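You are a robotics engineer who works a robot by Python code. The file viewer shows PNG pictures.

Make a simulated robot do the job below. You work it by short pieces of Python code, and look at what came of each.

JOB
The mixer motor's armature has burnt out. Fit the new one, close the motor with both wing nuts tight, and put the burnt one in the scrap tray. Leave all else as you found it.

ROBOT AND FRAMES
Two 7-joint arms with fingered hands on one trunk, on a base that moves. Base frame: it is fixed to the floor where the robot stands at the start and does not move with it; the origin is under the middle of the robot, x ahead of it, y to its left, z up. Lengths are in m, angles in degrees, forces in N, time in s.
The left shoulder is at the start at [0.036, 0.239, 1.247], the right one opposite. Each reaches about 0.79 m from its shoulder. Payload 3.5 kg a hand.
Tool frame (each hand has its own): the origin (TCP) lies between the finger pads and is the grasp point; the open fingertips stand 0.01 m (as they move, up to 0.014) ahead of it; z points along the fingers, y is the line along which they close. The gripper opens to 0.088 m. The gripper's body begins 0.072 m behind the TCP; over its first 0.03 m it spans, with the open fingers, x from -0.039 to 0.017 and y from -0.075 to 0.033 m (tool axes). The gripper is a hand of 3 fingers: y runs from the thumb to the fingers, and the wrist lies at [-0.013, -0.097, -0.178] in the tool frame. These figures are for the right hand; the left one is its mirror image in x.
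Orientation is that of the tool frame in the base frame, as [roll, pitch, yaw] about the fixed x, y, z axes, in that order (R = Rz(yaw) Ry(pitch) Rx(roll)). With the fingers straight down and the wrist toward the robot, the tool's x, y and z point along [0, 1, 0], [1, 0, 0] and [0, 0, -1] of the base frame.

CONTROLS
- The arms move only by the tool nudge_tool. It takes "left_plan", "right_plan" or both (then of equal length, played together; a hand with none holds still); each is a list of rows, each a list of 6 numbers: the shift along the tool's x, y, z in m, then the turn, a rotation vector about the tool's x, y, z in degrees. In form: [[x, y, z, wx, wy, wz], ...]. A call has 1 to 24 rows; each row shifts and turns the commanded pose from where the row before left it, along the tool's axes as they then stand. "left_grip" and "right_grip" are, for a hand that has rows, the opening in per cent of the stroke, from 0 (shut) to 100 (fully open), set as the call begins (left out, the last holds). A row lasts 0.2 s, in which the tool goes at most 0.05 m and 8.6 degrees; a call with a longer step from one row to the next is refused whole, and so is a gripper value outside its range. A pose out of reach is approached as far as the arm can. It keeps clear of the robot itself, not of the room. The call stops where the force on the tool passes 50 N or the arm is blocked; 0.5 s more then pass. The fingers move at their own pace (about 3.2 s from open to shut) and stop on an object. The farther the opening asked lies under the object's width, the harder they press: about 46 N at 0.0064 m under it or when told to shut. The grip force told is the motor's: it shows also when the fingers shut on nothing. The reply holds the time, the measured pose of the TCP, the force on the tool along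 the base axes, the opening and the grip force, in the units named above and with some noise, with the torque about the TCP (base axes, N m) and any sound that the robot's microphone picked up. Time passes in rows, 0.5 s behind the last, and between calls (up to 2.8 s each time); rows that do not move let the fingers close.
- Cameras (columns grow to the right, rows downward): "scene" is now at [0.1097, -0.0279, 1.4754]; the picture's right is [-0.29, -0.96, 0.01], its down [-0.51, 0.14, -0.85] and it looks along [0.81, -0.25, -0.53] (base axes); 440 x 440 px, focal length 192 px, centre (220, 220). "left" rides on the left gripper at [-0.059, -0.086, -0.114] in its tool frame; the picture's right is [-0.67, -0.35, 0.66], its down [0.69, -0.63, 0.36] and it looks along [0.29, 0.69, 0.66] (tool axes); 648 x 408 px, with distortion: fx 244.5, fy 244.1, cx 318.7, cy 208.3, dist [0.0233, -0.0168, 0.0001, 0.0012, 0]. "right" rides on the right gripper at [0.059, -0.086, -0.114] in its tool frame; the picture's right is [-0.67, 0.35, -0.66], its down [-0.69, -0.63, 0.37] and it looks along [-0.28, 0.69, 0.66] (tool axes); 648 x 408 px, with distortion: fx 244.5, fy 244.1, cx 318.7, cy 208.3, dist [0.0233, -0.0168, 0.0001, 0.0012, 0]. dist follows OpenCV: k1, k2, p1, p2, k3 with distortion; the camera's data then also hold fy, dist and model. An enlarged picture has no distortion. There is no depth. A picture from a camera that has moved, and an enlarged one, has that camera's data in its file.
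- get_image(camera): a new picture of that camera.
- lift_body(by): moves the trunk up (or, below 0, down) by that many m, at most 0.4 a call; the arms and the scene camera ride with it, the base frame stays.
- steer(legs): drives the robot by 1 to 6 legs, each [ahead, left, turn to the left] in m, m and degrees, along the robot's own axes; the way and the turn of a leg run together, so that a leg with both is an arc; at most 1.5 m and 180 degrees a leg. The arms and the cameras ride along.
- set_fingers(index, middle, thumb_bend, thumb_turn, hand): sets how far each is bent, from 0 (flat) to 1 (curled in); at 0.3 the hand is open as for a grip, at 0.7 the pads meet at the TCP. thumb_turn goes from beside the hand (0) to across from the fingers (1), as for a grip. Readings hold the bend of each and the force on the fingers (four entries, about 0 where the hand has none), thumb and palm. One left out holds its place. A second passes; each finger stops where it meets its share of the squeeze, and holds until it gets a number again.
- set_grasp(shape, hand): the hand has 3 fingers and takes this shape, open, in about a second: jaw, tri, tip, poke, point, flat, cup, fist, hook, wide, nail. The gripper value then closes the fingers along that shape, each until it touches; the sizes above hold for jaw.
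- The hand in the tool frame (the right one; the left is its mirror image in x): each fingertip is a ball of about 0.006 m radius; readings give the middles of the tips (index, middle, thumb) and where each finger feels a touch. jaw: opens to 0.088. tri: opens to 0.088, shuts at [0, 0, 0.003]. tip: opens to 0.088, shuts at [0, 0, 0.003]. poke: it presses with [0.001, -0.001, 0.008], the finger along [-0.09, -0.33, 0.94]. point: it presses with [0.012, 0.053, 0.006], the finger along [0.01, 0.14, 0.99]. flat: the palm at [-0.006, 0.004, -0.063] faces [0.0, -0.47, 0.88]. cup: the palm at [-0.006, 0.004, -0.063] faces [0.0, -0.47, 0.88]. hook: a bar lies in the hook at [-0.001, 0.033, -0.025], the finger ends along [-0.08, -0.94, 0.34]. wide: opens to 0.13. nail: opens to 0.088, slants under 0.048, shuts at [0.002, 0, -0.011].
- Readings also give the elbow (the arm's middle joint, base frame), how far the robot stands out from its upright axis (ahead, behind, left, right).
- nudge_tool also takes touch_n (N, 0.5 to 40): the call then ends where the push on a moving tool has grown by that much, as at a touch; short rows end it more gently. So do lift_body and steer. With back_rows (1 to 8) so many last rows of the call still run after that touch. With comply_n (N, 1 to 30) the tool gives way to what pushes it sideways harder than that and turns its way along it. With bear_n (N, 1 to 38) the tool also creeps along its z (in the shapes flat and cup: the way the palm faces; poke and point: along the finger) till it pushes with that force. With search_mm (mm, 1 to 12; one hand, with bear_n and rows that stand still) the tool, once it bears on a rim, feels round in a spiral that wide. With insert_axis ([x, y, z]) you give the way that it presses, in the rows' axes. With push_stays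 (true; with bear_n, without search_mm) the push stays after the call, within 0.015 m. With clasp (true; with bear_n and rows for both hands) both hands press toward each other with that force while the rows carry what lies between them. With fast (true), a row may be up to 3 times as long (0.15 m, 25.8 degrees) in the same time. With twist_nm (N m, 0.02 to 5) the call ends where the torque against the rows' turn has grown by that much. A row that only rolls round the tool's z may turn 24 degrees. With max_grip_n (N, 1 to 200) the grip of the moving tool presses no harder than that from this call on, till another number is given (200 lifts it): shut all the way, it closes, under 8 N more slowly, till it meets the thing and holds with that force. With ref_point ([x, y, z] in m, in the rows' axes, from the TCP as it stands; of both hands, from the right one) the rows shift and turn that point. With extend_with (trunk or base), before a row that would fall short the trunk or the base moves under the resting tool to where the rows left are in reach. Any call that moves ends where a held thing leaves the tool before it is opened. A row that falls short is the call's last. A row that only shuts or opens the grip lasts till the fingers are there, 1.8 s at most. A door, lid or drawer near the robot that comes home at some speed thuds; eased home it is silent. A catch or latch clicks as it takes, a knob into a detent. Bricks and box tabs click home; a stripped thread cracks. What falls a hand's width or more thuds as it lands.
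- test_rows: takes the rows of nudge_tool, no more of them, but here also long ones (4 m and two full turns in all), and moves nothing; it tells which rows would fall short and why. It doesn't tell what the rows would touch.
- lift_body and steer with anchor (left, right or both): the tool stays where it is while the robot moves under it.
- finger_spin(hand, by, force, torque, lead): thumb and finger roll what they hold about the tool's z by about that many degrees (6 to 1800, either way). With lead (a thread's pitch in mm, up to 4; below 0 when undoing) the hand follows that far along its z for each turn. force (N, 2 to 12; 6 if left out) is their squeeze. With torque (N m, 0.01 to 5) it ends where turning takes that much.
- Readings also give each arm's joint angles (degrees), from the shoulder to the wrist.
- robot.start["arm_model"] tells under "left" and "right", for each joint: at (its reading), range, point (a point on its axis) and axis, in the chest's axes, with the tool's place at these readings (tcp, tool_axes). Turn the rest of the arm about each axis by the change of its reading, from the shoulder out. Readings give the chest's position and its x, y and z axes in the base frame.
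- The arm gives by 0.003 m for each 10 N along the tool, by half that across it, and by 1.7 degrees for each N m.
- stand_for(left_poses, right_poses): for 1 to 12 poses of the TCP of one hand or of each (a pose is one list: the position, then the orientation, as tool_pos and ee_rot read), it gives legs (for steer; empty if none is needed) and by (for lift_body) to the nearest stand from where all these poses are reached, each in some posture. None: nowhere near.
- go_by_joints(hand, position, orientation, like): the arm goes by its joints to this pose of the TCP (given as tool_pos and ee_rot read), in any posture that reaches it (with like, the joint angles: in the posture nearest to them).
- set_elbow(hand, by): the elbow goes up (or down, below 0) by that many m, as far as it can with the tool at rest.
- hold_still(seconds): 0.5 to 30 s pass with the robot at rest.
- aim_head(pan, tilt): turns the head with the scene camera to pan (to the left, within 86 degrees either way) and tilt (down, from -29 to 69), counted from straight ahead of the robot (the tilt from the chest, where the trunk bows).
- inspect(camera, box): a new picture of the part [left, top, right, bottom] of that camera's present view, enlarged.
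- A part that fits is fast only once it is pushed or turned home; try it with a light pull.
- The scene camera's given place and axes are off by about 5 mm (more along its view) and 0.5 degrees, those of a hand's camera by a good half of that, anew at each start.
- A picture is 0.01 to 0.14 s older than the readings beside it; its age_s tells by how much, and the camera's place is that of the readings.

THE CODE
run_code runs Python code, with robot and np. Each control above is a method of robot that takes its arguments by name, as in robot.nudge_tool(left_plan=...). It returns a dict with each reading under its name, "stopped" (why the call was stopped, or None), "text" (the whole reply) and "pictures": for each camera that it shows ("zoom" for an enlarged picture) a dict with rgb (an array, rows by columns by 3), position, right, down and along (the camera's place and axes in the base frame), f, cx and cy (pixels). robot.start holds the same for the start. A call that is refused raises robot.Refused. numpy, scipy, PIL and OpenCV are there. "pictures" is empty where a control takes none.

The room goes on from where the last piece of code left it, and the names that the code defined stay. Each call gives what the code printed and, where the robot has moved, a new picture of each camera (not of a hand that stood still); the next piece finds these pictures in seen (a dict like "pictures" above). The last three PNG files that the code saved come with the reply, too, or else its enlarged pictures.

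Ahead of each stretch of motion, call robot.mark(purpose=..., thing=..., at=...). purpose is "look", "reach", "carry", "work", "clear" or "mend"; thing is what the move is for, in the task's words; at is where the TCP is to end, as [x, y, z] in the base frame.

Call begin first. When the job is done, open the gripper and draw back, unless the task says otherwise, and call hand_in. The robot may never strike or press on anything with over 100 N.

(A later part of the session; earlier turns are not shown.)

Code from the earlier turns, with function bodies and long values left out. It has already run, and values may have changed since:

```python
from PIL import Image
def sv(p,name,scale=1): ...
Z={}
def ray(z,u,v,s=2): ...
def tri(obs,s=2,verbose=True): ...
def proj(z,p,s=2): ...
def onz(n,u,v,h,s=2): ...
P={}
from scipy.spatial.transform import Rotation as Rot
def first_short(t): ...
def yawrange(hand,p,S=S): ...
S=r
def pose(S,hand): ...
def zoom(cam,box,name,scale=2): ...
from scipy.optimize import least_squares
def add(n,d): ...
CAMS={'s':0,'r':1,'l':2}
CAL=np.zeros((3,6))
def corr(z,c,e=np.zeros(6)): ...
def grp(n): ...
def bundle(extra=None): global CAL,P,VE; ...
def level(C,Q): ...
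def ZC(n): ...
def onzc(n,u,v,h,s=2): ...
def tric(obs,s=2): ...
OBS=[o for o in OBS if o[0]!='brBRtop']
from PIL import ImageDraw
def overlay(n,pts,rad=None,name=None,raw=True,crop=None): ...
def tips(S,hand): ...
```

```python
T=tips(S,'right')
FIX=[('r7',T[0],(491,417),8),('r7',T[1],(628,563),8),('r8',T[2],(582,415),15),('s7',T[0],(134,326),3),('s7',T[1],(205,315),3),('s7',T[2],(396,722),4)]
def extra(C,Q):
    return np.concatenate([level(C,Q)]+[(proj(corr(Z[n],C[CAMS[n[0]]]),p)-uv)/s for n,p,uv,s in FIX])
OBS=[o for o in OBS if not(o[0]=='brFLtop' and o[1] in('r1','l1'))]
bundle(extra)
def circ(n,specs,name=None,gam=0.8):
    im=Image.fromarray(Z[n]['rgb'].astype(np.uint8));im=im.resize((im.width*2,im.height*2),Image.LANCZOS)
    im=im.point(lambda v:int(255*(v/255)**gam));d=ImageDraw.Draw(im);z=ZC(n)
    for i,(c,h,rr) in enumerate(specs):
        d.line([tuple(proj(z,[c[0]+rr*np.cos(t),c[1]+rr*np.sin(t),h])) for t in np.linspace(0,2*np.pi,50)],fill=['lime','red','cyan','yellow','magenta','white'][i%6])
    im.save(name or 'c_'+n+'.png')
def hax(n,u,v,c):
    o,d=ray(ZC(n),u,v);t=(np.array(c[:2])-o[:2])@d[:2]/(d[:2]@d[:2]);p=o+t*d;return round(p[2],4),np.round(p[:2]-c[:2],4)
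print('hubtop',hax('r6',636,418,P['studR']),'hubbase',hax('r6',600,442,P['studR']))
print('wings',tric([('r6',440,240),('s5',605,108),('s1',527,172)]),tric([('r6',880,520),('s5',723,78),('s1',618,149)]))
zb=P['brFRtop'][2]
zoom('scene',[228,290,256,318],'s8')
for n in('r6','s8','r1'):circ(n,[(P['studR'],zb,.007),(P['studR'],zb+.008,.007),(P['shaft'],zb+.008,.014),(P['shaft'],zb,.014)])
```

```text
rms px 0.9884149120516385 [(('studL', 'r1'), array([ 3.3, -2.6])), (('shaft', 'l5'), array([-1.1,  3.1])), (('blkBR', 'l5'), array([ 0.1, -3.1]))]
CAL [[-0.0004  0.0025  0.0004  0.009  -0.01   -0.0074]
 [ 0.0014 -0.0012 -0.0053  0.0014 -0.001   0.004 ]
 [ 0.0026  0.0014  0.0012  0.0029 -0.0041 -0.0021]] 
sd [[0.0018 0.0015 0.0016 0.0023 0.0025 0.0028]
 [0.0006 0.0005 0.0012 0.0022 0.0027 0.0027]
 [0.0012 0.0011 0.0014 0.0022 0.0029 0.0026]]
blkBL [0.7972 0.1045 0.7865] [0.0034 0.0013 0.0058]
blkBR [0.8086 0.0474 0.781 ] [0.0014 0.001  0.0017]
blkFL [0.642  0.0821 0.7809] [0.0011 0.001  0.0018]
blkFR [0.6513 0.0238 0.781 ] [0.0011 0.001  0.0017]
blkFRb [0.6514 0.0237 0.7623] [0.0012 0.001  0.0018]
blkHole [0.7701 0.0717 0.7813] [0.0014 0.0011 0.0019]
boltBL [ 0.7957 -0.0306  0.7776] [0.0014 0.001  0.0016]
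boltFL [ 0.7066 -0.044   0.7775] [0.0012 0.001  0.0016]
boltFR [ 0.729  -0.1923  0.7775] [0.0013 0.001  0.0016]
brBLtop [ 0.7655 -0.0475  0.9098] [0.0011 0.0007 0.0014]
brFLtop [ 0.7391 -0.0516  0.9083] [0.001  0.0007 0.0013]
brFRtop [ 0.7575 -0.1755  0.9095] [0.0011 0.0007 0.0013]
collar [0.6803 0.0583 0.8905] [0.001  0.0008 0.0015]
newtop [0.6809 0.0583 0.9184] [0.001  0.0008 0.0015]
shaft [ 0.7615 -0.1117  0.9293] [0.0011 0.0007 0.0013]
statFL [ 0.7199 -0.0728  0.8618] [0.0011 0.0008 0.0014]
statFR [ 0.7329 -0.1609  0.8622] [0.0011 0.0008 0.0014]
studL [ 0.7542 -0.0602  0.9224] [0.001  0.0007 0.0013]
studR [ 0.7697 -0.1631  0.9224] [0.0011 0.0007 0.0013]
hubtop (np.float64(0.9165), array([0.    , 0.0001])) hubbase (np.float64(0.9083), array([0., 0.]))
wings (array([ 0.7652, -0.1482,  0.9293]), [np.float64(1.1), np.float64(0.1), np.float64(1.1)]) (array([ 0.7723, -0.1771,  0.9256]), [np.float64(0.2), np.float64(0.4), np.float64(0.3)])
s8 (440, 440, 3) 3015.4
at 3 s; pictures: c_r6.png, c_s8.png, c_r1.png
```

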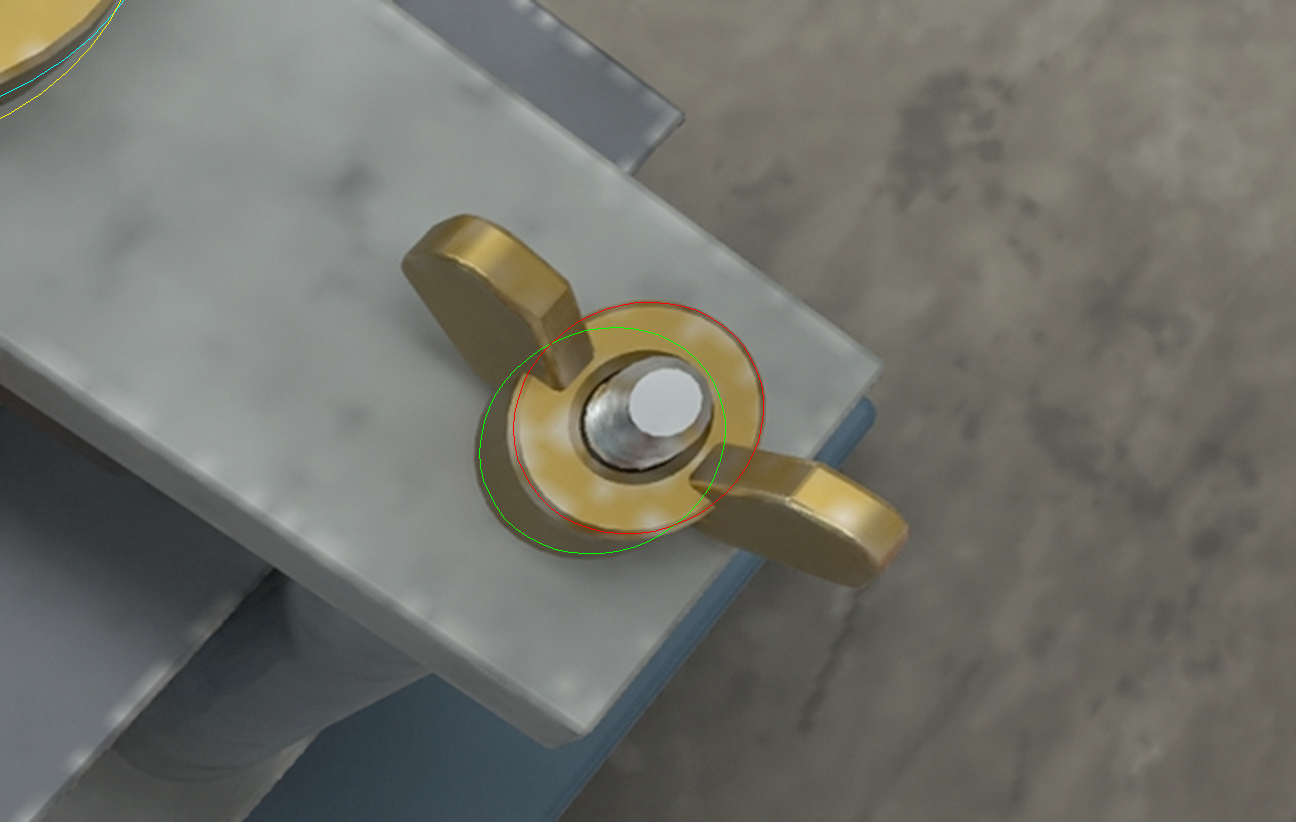

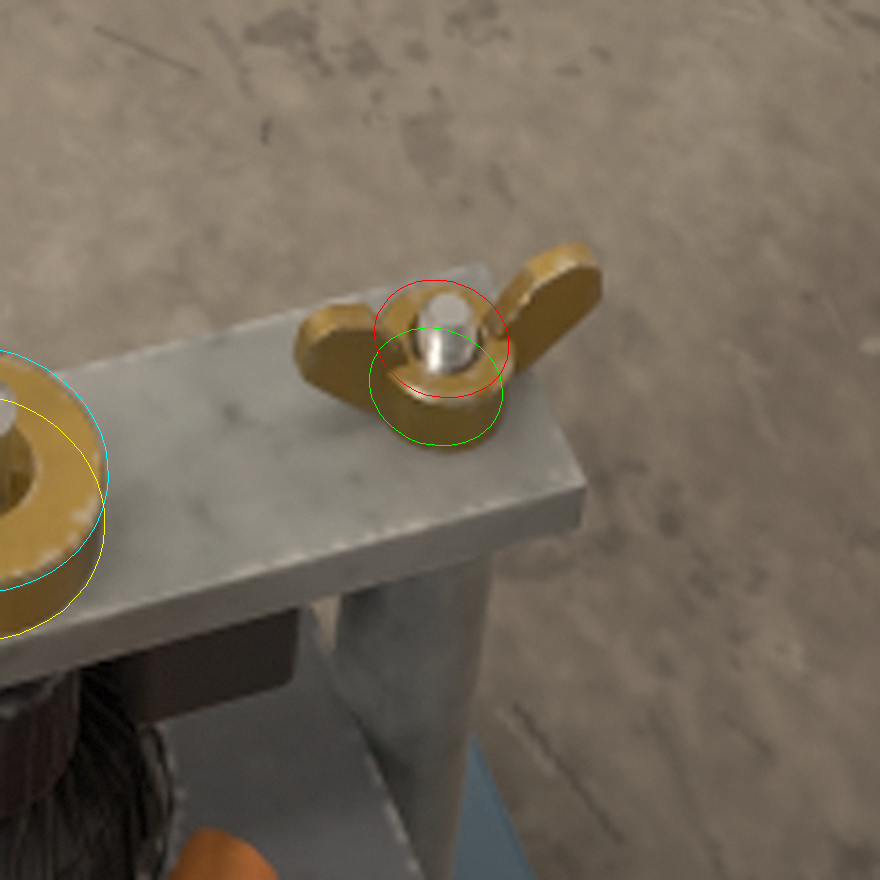

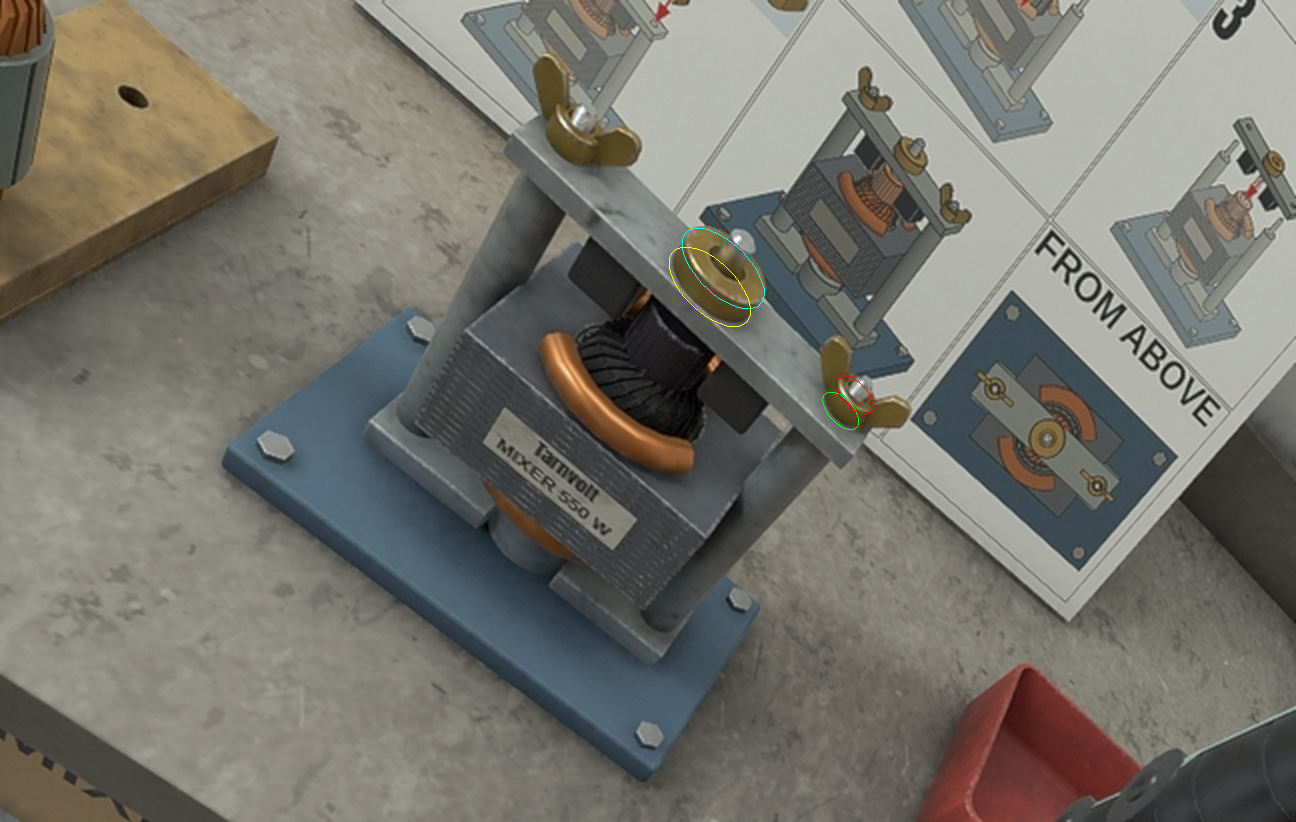

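```python
from scipy.spatial.transform import Slerp
YAW=98.6
def RD(yaw,roll=180,pitch=0):return Rot.from_euler('xyz',[roll,pitch,yaw],degrees=True).as_matrix()
def rows_to(p0,R0,wps):
    rows=[]
    for p1,R1,n in wps:
        p1=np.array(p1,float);rv=Rot.from_matrix(R0.T@R1).as_rotvec()/n;dp=(p1-p0)/n
        for i in range(n):
            rows.append([float(a) for a in list(R0.T@dp)+list(np.degrees(rv))]);R0=R0@Rot.from_rotvec(rv).as_matrix()
        p0=p1
    return rows
STILL=[0.0]*6
def brief(r,h):
    print('t',r['time_s'],'stopped',r['stopped'],'| pos',r[h+'_tool_pos'],r[h+'_ee_rot'],'F',r[h+'_force'],'T',r[h+'_torque'],'open',r[h+'_opening'],'gf',r[h+'_grip_force'],'ff',r[h+'_finger forces'],'tips',r[h+'_fingertips'],'elbow',r[h+'_elbow'],'q',r[h+'_joint angles'])
    std=set(robot.start.keys())
    for l in r['text'].split('\n'):
        if l.split(':')[0] not in std:print('   *',l)
def nudge(h,rows,grip=None,**k):
    global S
    a={h+'_plan':rows}
    if grip is not None:a[h+'_grip']=grip
    S=robot.nudge_tool(**a,**k);brief(S,h);return S
def go(h,wps,grip=None,still=0,**k):
    p,R=pose(S,h);return nudge(h,rows_to(p,R,wps)+[STILL]*still,grip,**k)
def pct(w):return 100*w/0.088
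def zoomat(cam,p,half,name):
    pic=robot.get_image(camera=cam)['pictures'][cam]
    d=np.array(p)-pic['position'];w=d@pic['along'];x=d@pic['right']/w;y=d@pic['down']/w
    k=1
    if 'dist' in pic:r2=x*x+y*y;k=1+pic['dist'][0]*r2+pic['dist'][1]*r2*r2
    u=pic['cx']+pic['f']*x*k;v=pic['cy']+pic['f']*y*k;H,W=pic['rgb'].shape[:2]
    return zoom(cam,[max(0,u-half),max(0,v-half),min(W,u+half),min(H,v+half)],name)
G=np.array([-0.002,0.001,0])
def tcp_for(c,z,R,g=G):return np.array([c[0],c[1],z])-R@g
R=RD(YAW)
robot.mark(purpose='reach',thing='right wing nut',at=list(tcp_for(P['studR'],0.919,R)))
go('right',[(tcp_for(P['studR'],0.965,R),R,8),(tcp_for(P['studR'],0.932,R),R,5)],grip=pct(0.018))
zoomat('right',P['studR'],45,'r9');zoomat('scene',P['studR'],16,'s9')
for n in('r9','s9'):overlay(n,tips(S,'right')+[P['studR']],[.0052,.0052,.0062,.002],raw=False)
```

```text
t 6.0 stopped None | pos [0.7676, -0.161, 0.9337] [-179.8, 0.0, 98.2] F [-0.4, 0.4, 0.1] T [-0.01, -0.03, 0.01] open 0.0167 gf 0.0 ff [0.0, 0.1, 0.0, 0.0, 0.1, 0.0] tips [[0.0051, 0.0151, 0.0044], [-0.0095, 0.0151, 0.0027], [0.0002, -0.015, 0.0023]] elbow [0.4467, -0.2911, 0.9676] q [17.3, 13.2, -6.3, 115.1, 42.9, -110.5, 50.9]
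   * right joints allow a turn about the tool's z of: [50.0, -290.0]
r9 (411, 648, 3) 1117.2
s9 (440, 440, 3) 2638.5
at 6 s; pictures: scene, right, s9.png, o_r9.png, o_s9.png
```

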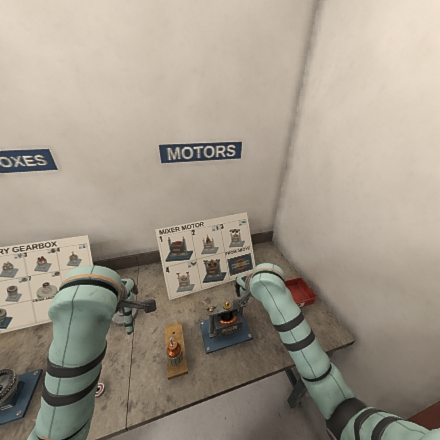

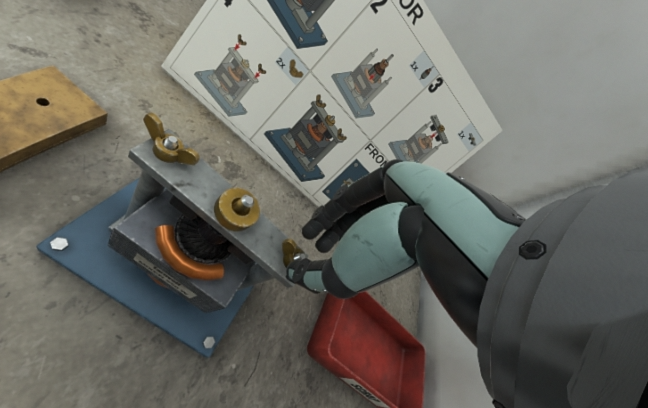

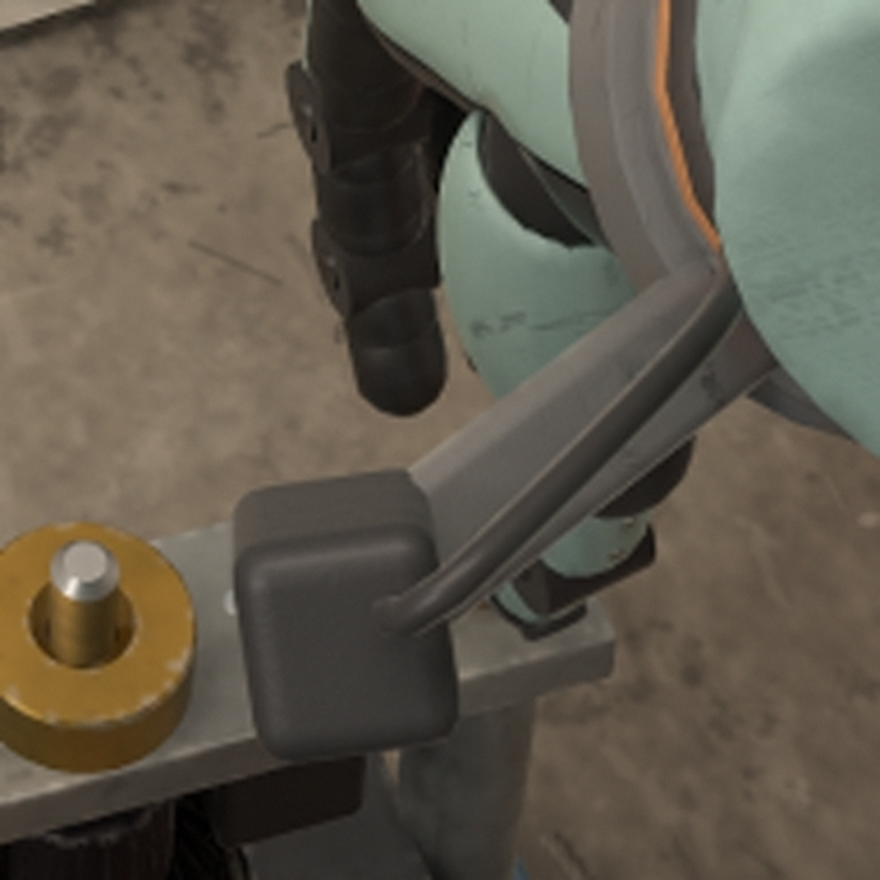

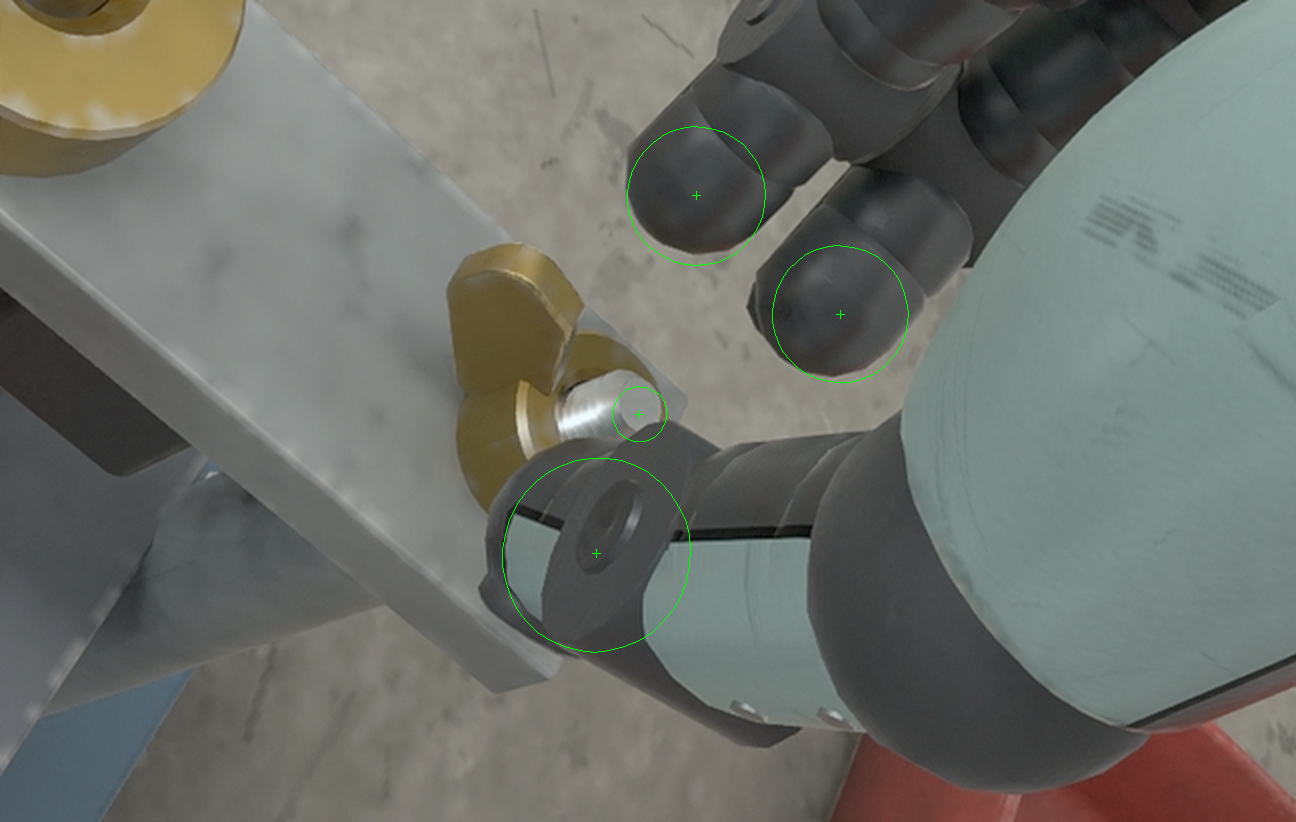

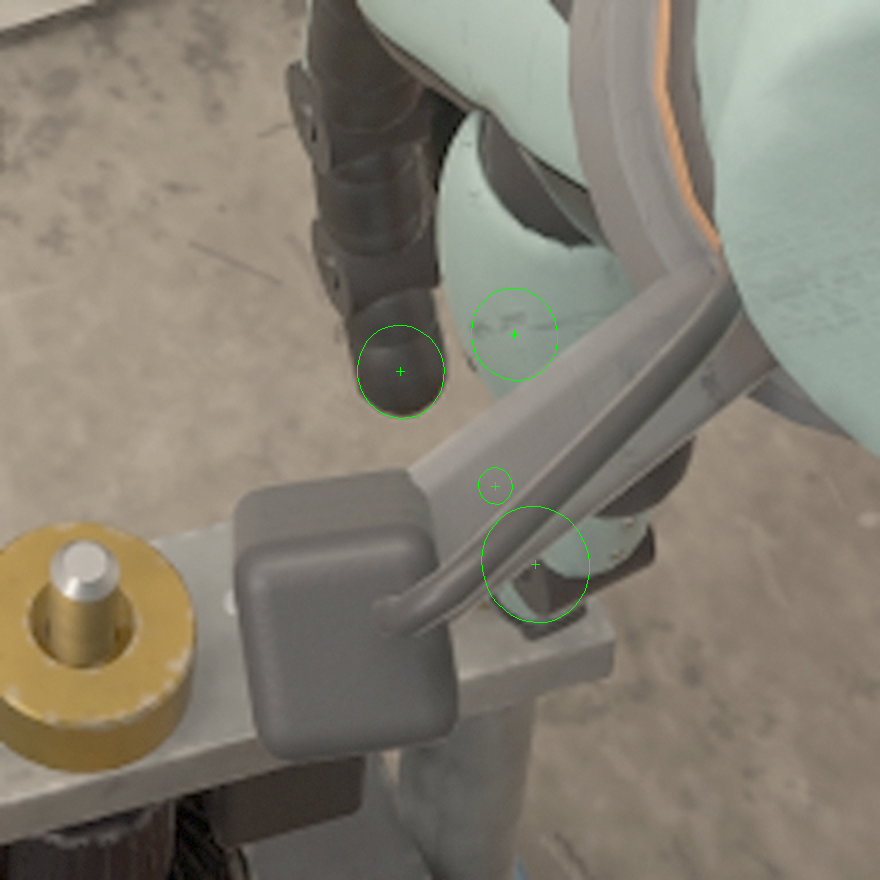

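```python
go('right',[(tcp_for(P['studR'],0.923,R),R,3),(tcp_for(P['studR'],0.916,R),R,7)],touch_n=2.5)
zoomat('right',P['studR'],45,'r9')
```

```text
t 8.7 stopped stopped in row 10 (right hand): the force on the tool changed by as much as was asked; the commanded pose now lies on the row's line, as far along as the tool got | pos [0.7691, -0.1622, 0.9185] [179.8, 0.1, 98.7] F [0.4, 0.0, 0.3] T [-0.03, -0.04, 0.0] open 0.0169 gf 0.1 ff [0.0, 0.2, 0.0, 0.1, 0.0, 0.0] tips [[0.0051, 0.0151, 0.0044], [-0.0095, 0.0151, 0.0027], [0.0002, -0.015, 0.0023]] elbow [0.4399, -0.3011, 0.9626] q [15.9, 14.2, -7.6, 113.6, 40.8, -105.4, 48.9]
   * right joints allow a turn about the tool's z of: [50.0, -290.0]
   * stopped in row 10 (right hand): the force on the tool changed by as much as was asked; the commanded pose now lies on the row's line, as far along as the tool got
r9 (411, 648, 3) 1117.2
at 9 s; pictures: scene, right, r9.png
```

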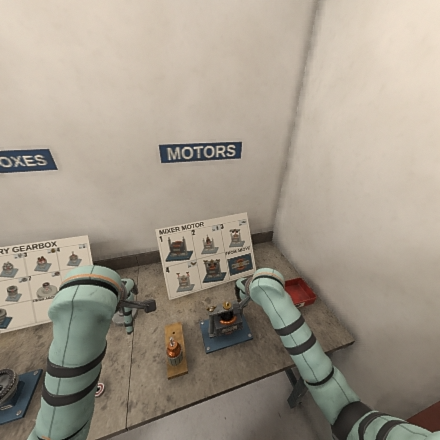

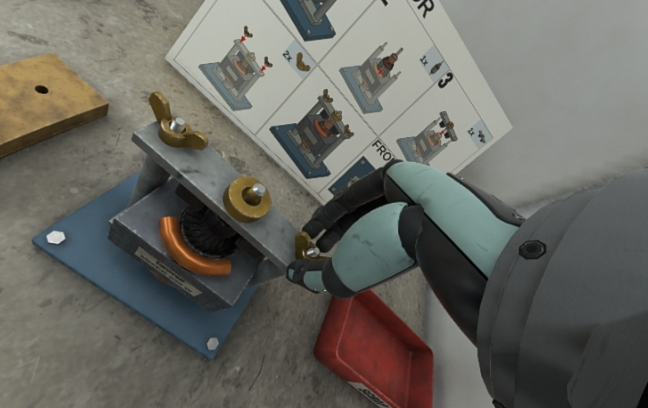

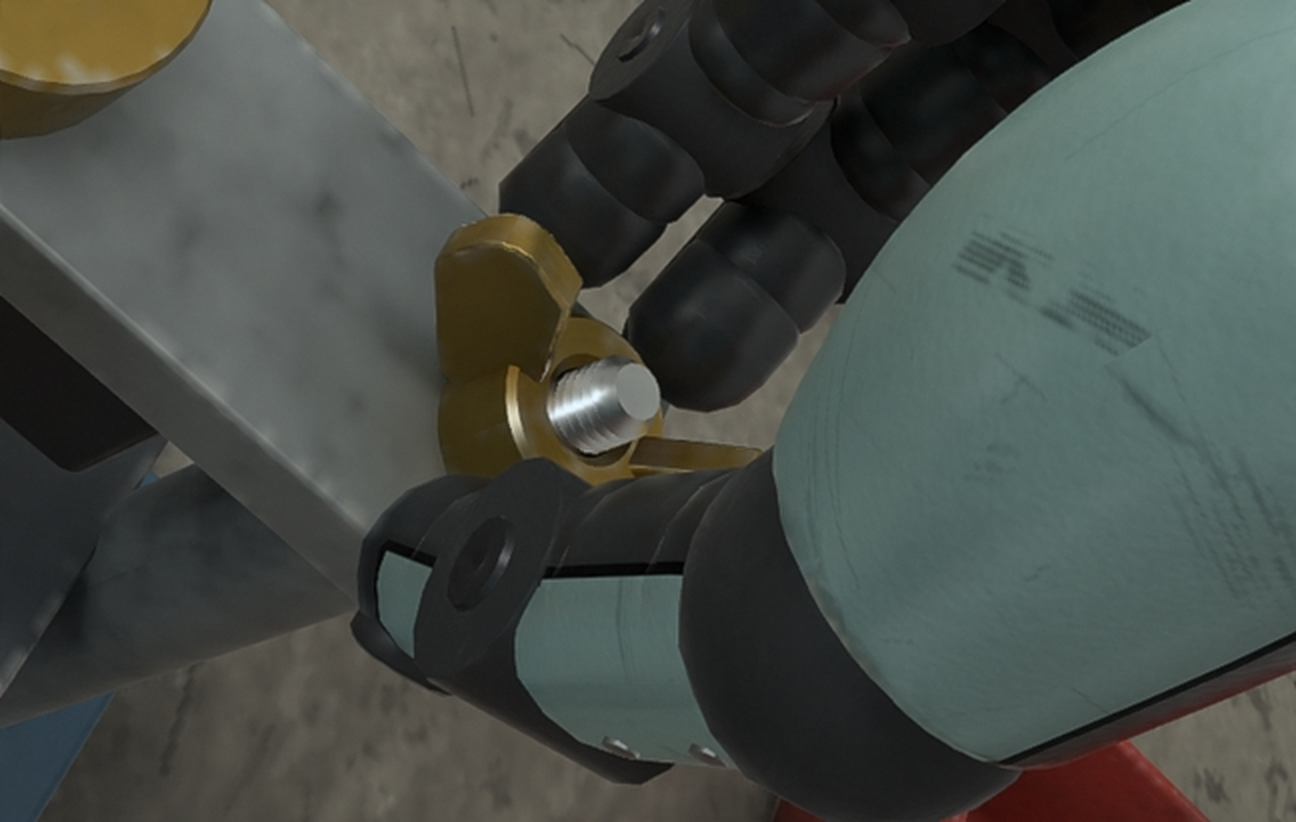

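```python
robot.mark(purpose='work',thing='right wing nut',at=list(tcp_for(P['studR'],0.9185,R)))
nudge('right',[STILL]*3,grip=0,max_grip_n=25)
zoomat('right',P['studR'],45,'r10')
```

```text
t 10.4 stopped None | pos [0.7691, -0.1618, 0.919] [179.7, 0.1, 98.8] F [0.3, -1.0, 3.3] T [-0.01, 0.03, -0.05] open 0.0065 gf 13.8 ff [9.5, 3.6, 0.0, 0.0, 15.5, 0.0] tips [[0.0051, 0.0128, 0.004], [-0.0089, 0.0091, 0.0035], [0.0009, -0.01, 0.0028]] elbow [0.4406, -0.2975, 0.9648] q [16.0, 14.1, -7.6, 113.5, 40.7, -105.4, 49.1]
   * left_mean force: [-0.16, 0.19, 0.14]
   * right_mean force: [0.59, -0.88, 2.41]
   * right_touch: [[0.0093, 0.014, 0.0108], [-0.0065, 0.006, 0.0029], [0.0007, -0.0072, 0.0045]]
   * right joints allow a turn about the tool's z of: [50.0, -290.0]
r10 (411, 648, 3) 1117.2
at 10 s; pictures: scene, right, r10.png
```

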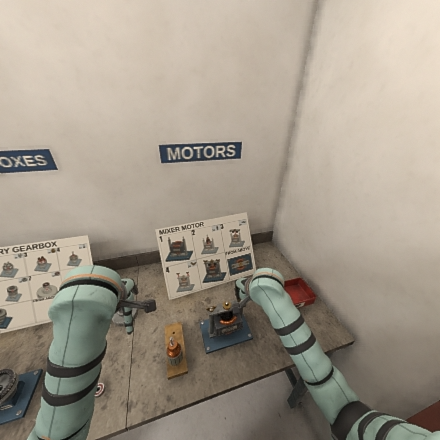

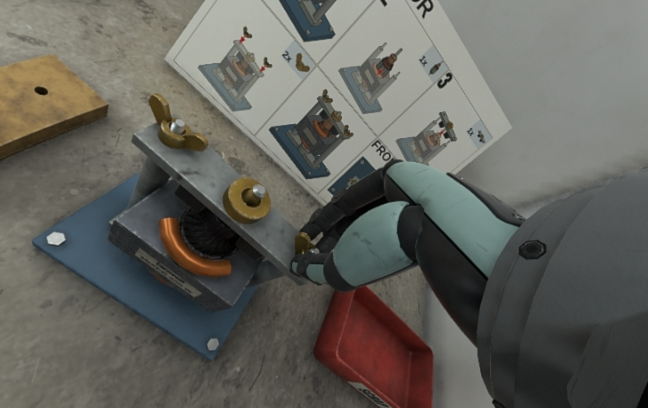

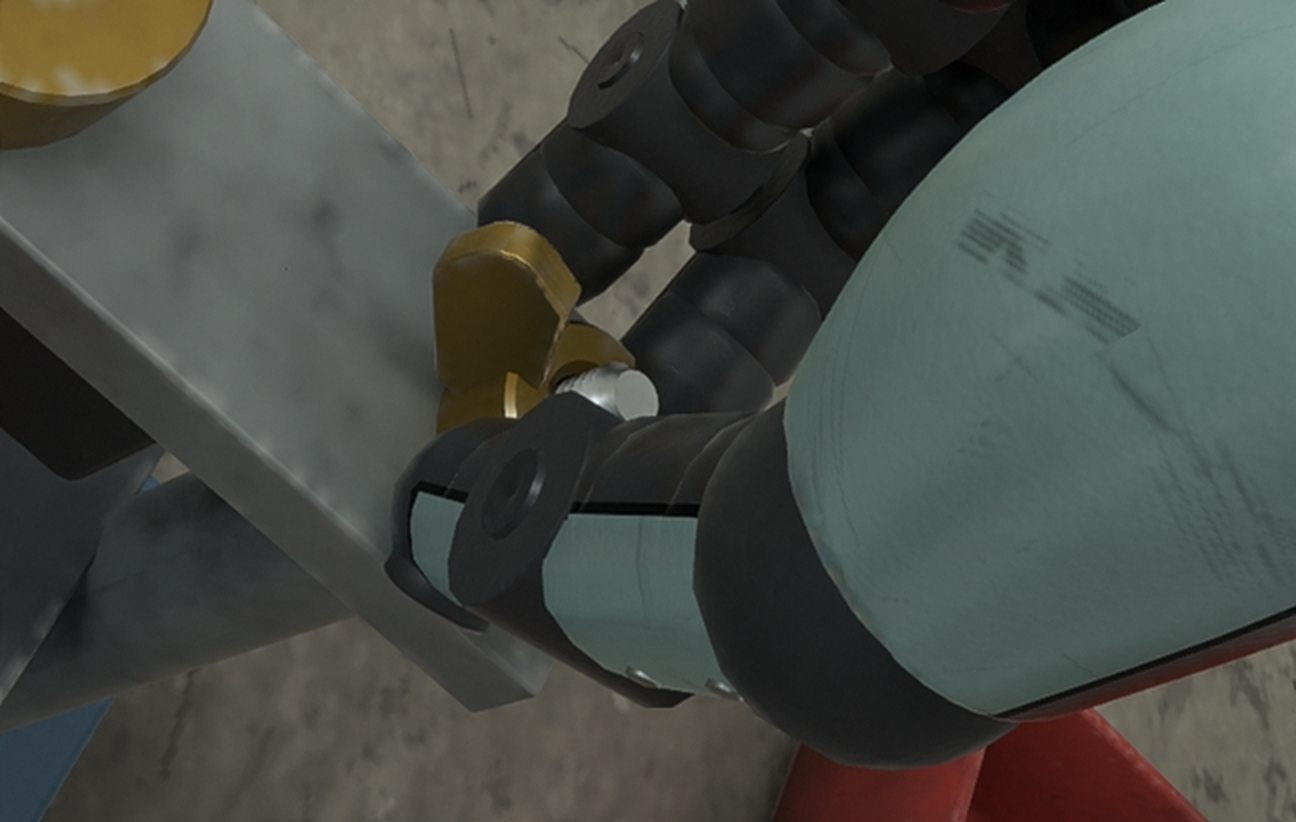

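```python
def refp(c,h='right'):
    p,Rm=pose(S,h);d=Rm.T@np.array([c[0]-p[0],c[1]-p[1],0]);return [float(d[0]),float(d[1]),0.0]
print(refp(P['studR']))
nudge('right',[[0,0,-0.0018,0,0,0],STILL]+[[0,0,0,0,0,-5]]*8,ref_point=refp(P['studR']),twist_nm=1.0)
zoomat('right',P['studR'],45,'r10');zoomat('scene',P['studR'],16,'s10')
```

```text
[-0.0013355114802697037, 0.00042291909567529544, 0.0]
t 12.8 stopped None | pos [0.7672, -0.1626, 0.9174] [179.8, 0.0, 139.0] F [-2.1, -5.2, -1.0] T [-0.03, -0.08, -0.04] open 0.0056 gf 24.5 ff [16.2, 16.6, 0.0, 0.1, 24.7, 0.0] tips [[0.0053, 0.0084, 0.0028], [-0.0084, 0.0079, 0.0029], [0.0017, -0.009, 0.0015]] elbow [0.4679, -0.3588, 0.9928] q [19.4, 27.4, -7.0, 105.8, 73.8, -96.5, 10.7]
   * right_touch: [[0.003, 0.0056, 0.0031], [-0.0065, 0.0061, 0.0071], [0.0027, -0.0057, 0.002]]
   * right joints allow a turn about the tool's z of: [90.0, -250.0]
r10 (411, 648, 3) 1117.2
s10 (440, 440, 3) 2638.5
at 13 s; pictures: scene, right, r10.png, s10.png
```

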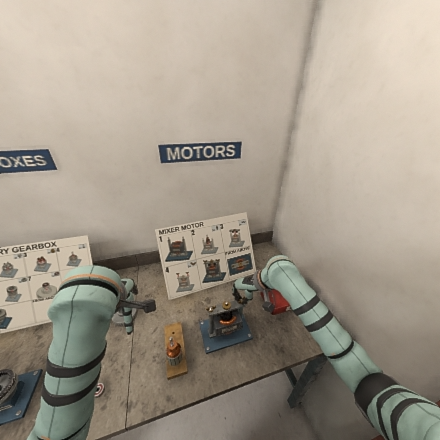

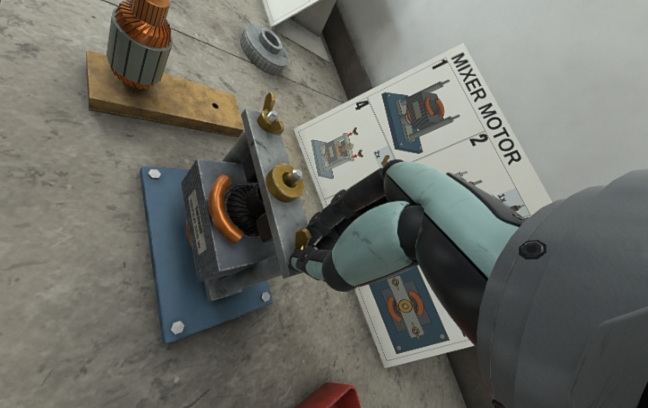

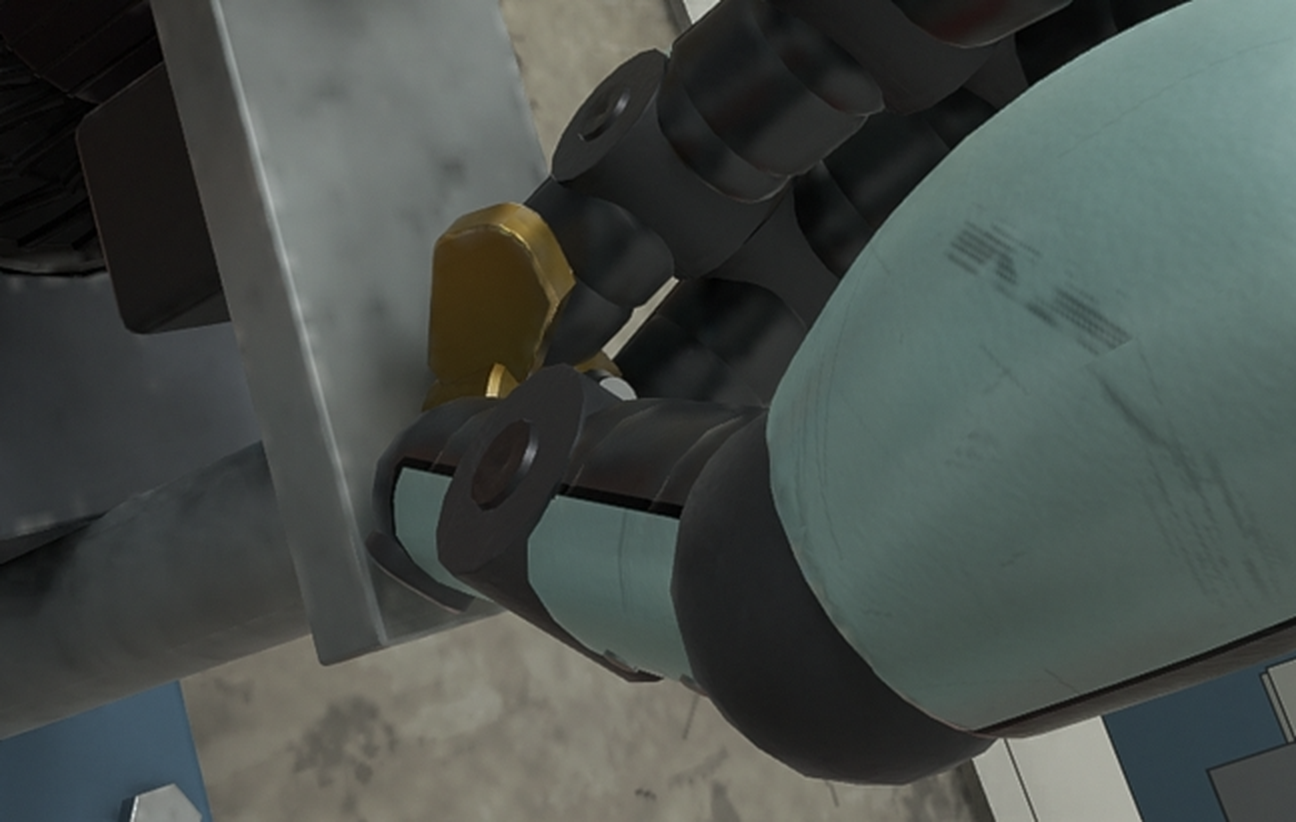

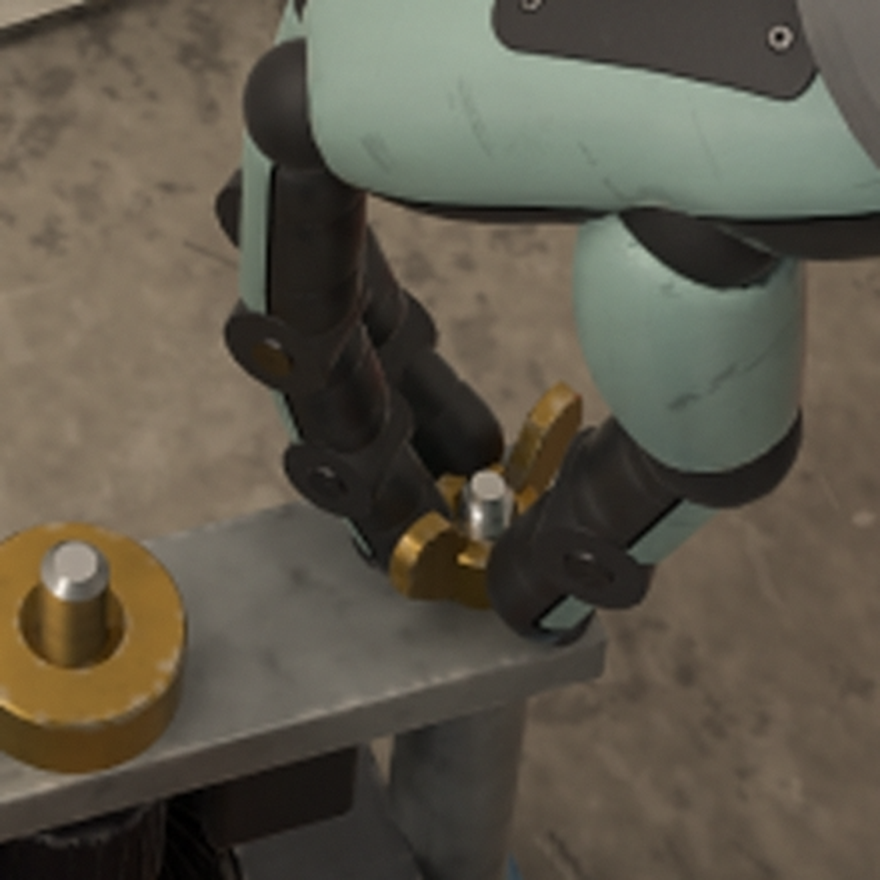

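```python
nudge('right',[[0,0,-0.0001,0,0,-110/13]]*13,ref_point=[-0.0015,0.0003,0],twist_nm=1.0)
zoomat('right',P['studR'],45,'r11');zoomat('scene',P['studR'],16,'s11')
```

```text
t 15.9 stopped None | pos [0.7697, -0.1648, 0.9199] [179.8, 0.5, -111.0] F [1.2, -2.9, -1.5] T [0.15, 0.05, -0.03] open 0.0043 gf 24.5 ff [16.8, 17.8, 0.0, 0.0, 22.1, 0.0] tips [[0.0063, 0.0072, 0.0032], [-0.008, 0.009, 0.0028], [-0.0006, -0.0094, 0.0017]] elbow [0.6081, -0.3249, 1.1185] q [54.9, 34.7, -40.7, 60.0, 144.6, -142.9, -64.5]
   * right_touch: [[0.0032, 0.0045, 0.0022], [-0.0056, 0.0067, 0.0067], [-0.0001, -0.006, 0.0018]]
   * right joints allow a turn about the tool's z of: [230.0, -140.0]
r11 (411, 648, 3) 1117.2
s11 (440, 440, 3) 2638.5
at 16 s; pictures: scene, right, r11.png, s11.png
```

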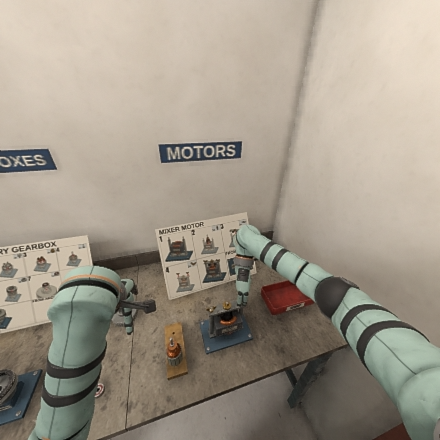

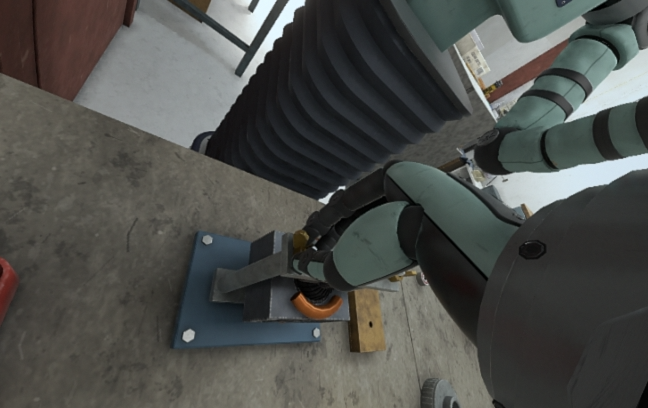

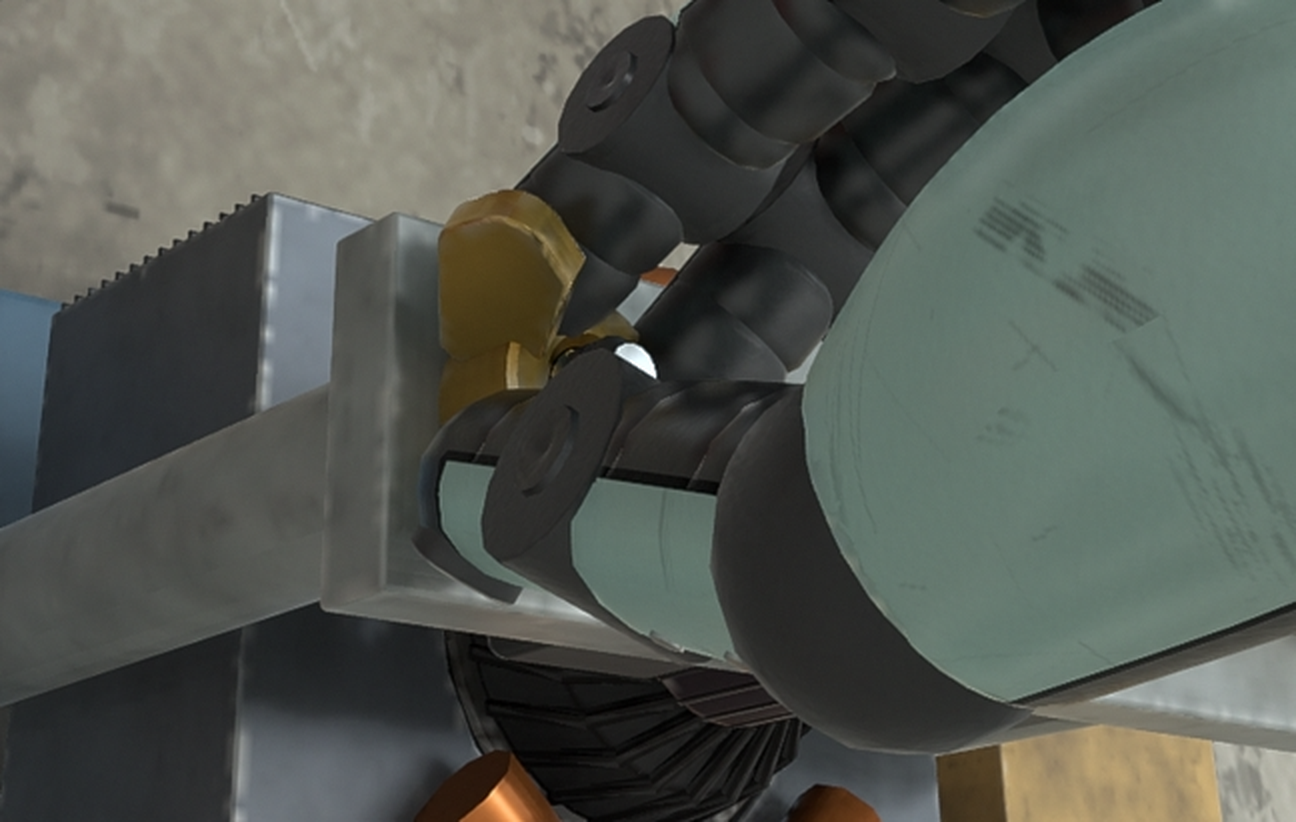

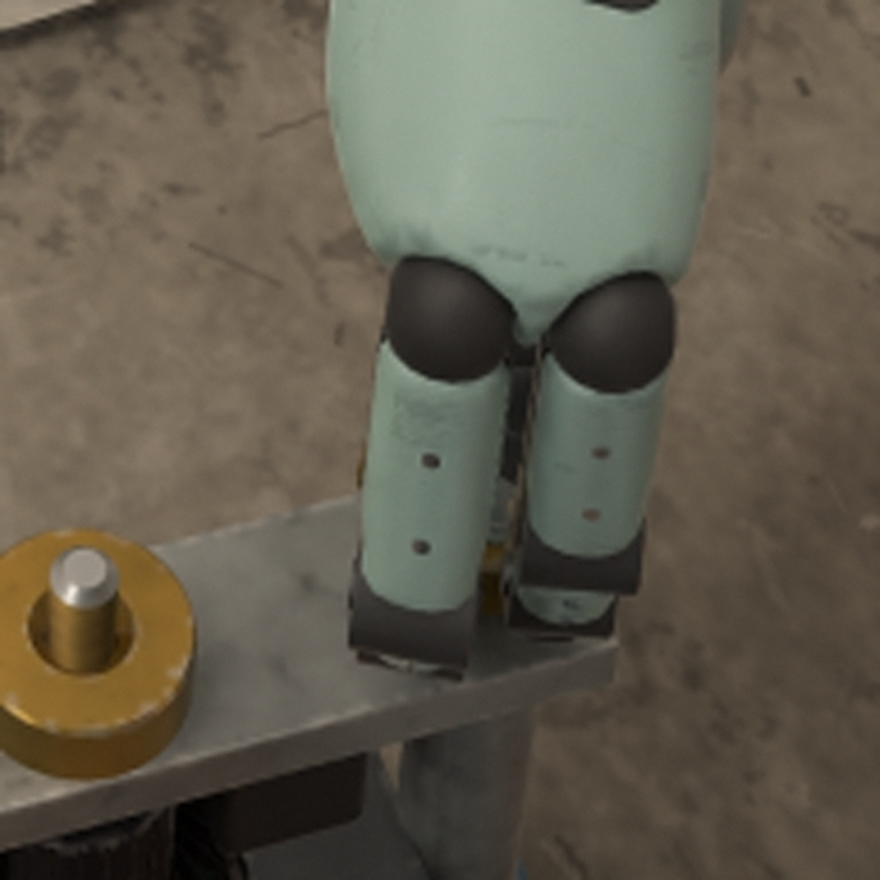

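```python
robot.mark(purpose='reach',thing='right wing nut',at=[float(P['studR'][0]),float(P['studR'][1]),0.95])
nudge('right',[STILL]*3+[[0,0,-0.008,0,0,0],[0,0,-0.014,0,0,0],[0,0,-0.013,0,0,8]]+[[0,0,0,0,0,142.4/7]]*7,grip=pct(0.022))
S=robot.set_grasp(shape='poke',hand='right');brief(S,'right')
zoomat('right',P['studR'],45,'r12');zoomat('scene',P['studR'],16,'s12')
```

```text
t 20.6 stopped None | pos [0.7678, -0.1644, 0.9542] [179.7, -0.1, 98.4] F [-1.4, -0.2, -0.5] T [0.01, -0.03, -0.01] open 0.0238 gf 0.1 ff [0.0, 0.1, 0.0, 0.0, 0.0, 0.0] tips [[0.0049, 0.0169, 0.0021], [-0.0095, 0.0166, 0.003], [-0.0005, -0.0186, 0.0019]] elbow [0.5017, -0.4051, 1.0435] q [26.3, 41.3, -25.9, 117.8, 57.4, -103.2, 75.9]
   * right joints allow a turn about the tool's z of: [80.0, -290.0]
t 22.2 stopped None | pos [0.7678, -0.1644, 0.9542] [179.7, -0.1, 98.4] F [0.1, -0.5, 0.0] T [0.02, 0.02, 0.01] open 0.0 gf 0.1 ff [0.0, 0.1, 0.0, 0.0, 0.1, 0.1] tips [[0.001, 0.0053, 0.0039], [-0.009, -0.0029, -0.0341], [0.0099, 0.0015, -0.0333]] elbow [0.5017, -0.4051, 1.0435] q [26.3, 41.3, -25.9, 117.8, 57.4, -103.1, 75.9]
r12 (411, 648, 3) 1117.2
s12 (440, 440, 3) 2638.5
at 22 s; pictures: scene, right, r12.png, s12.png
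```

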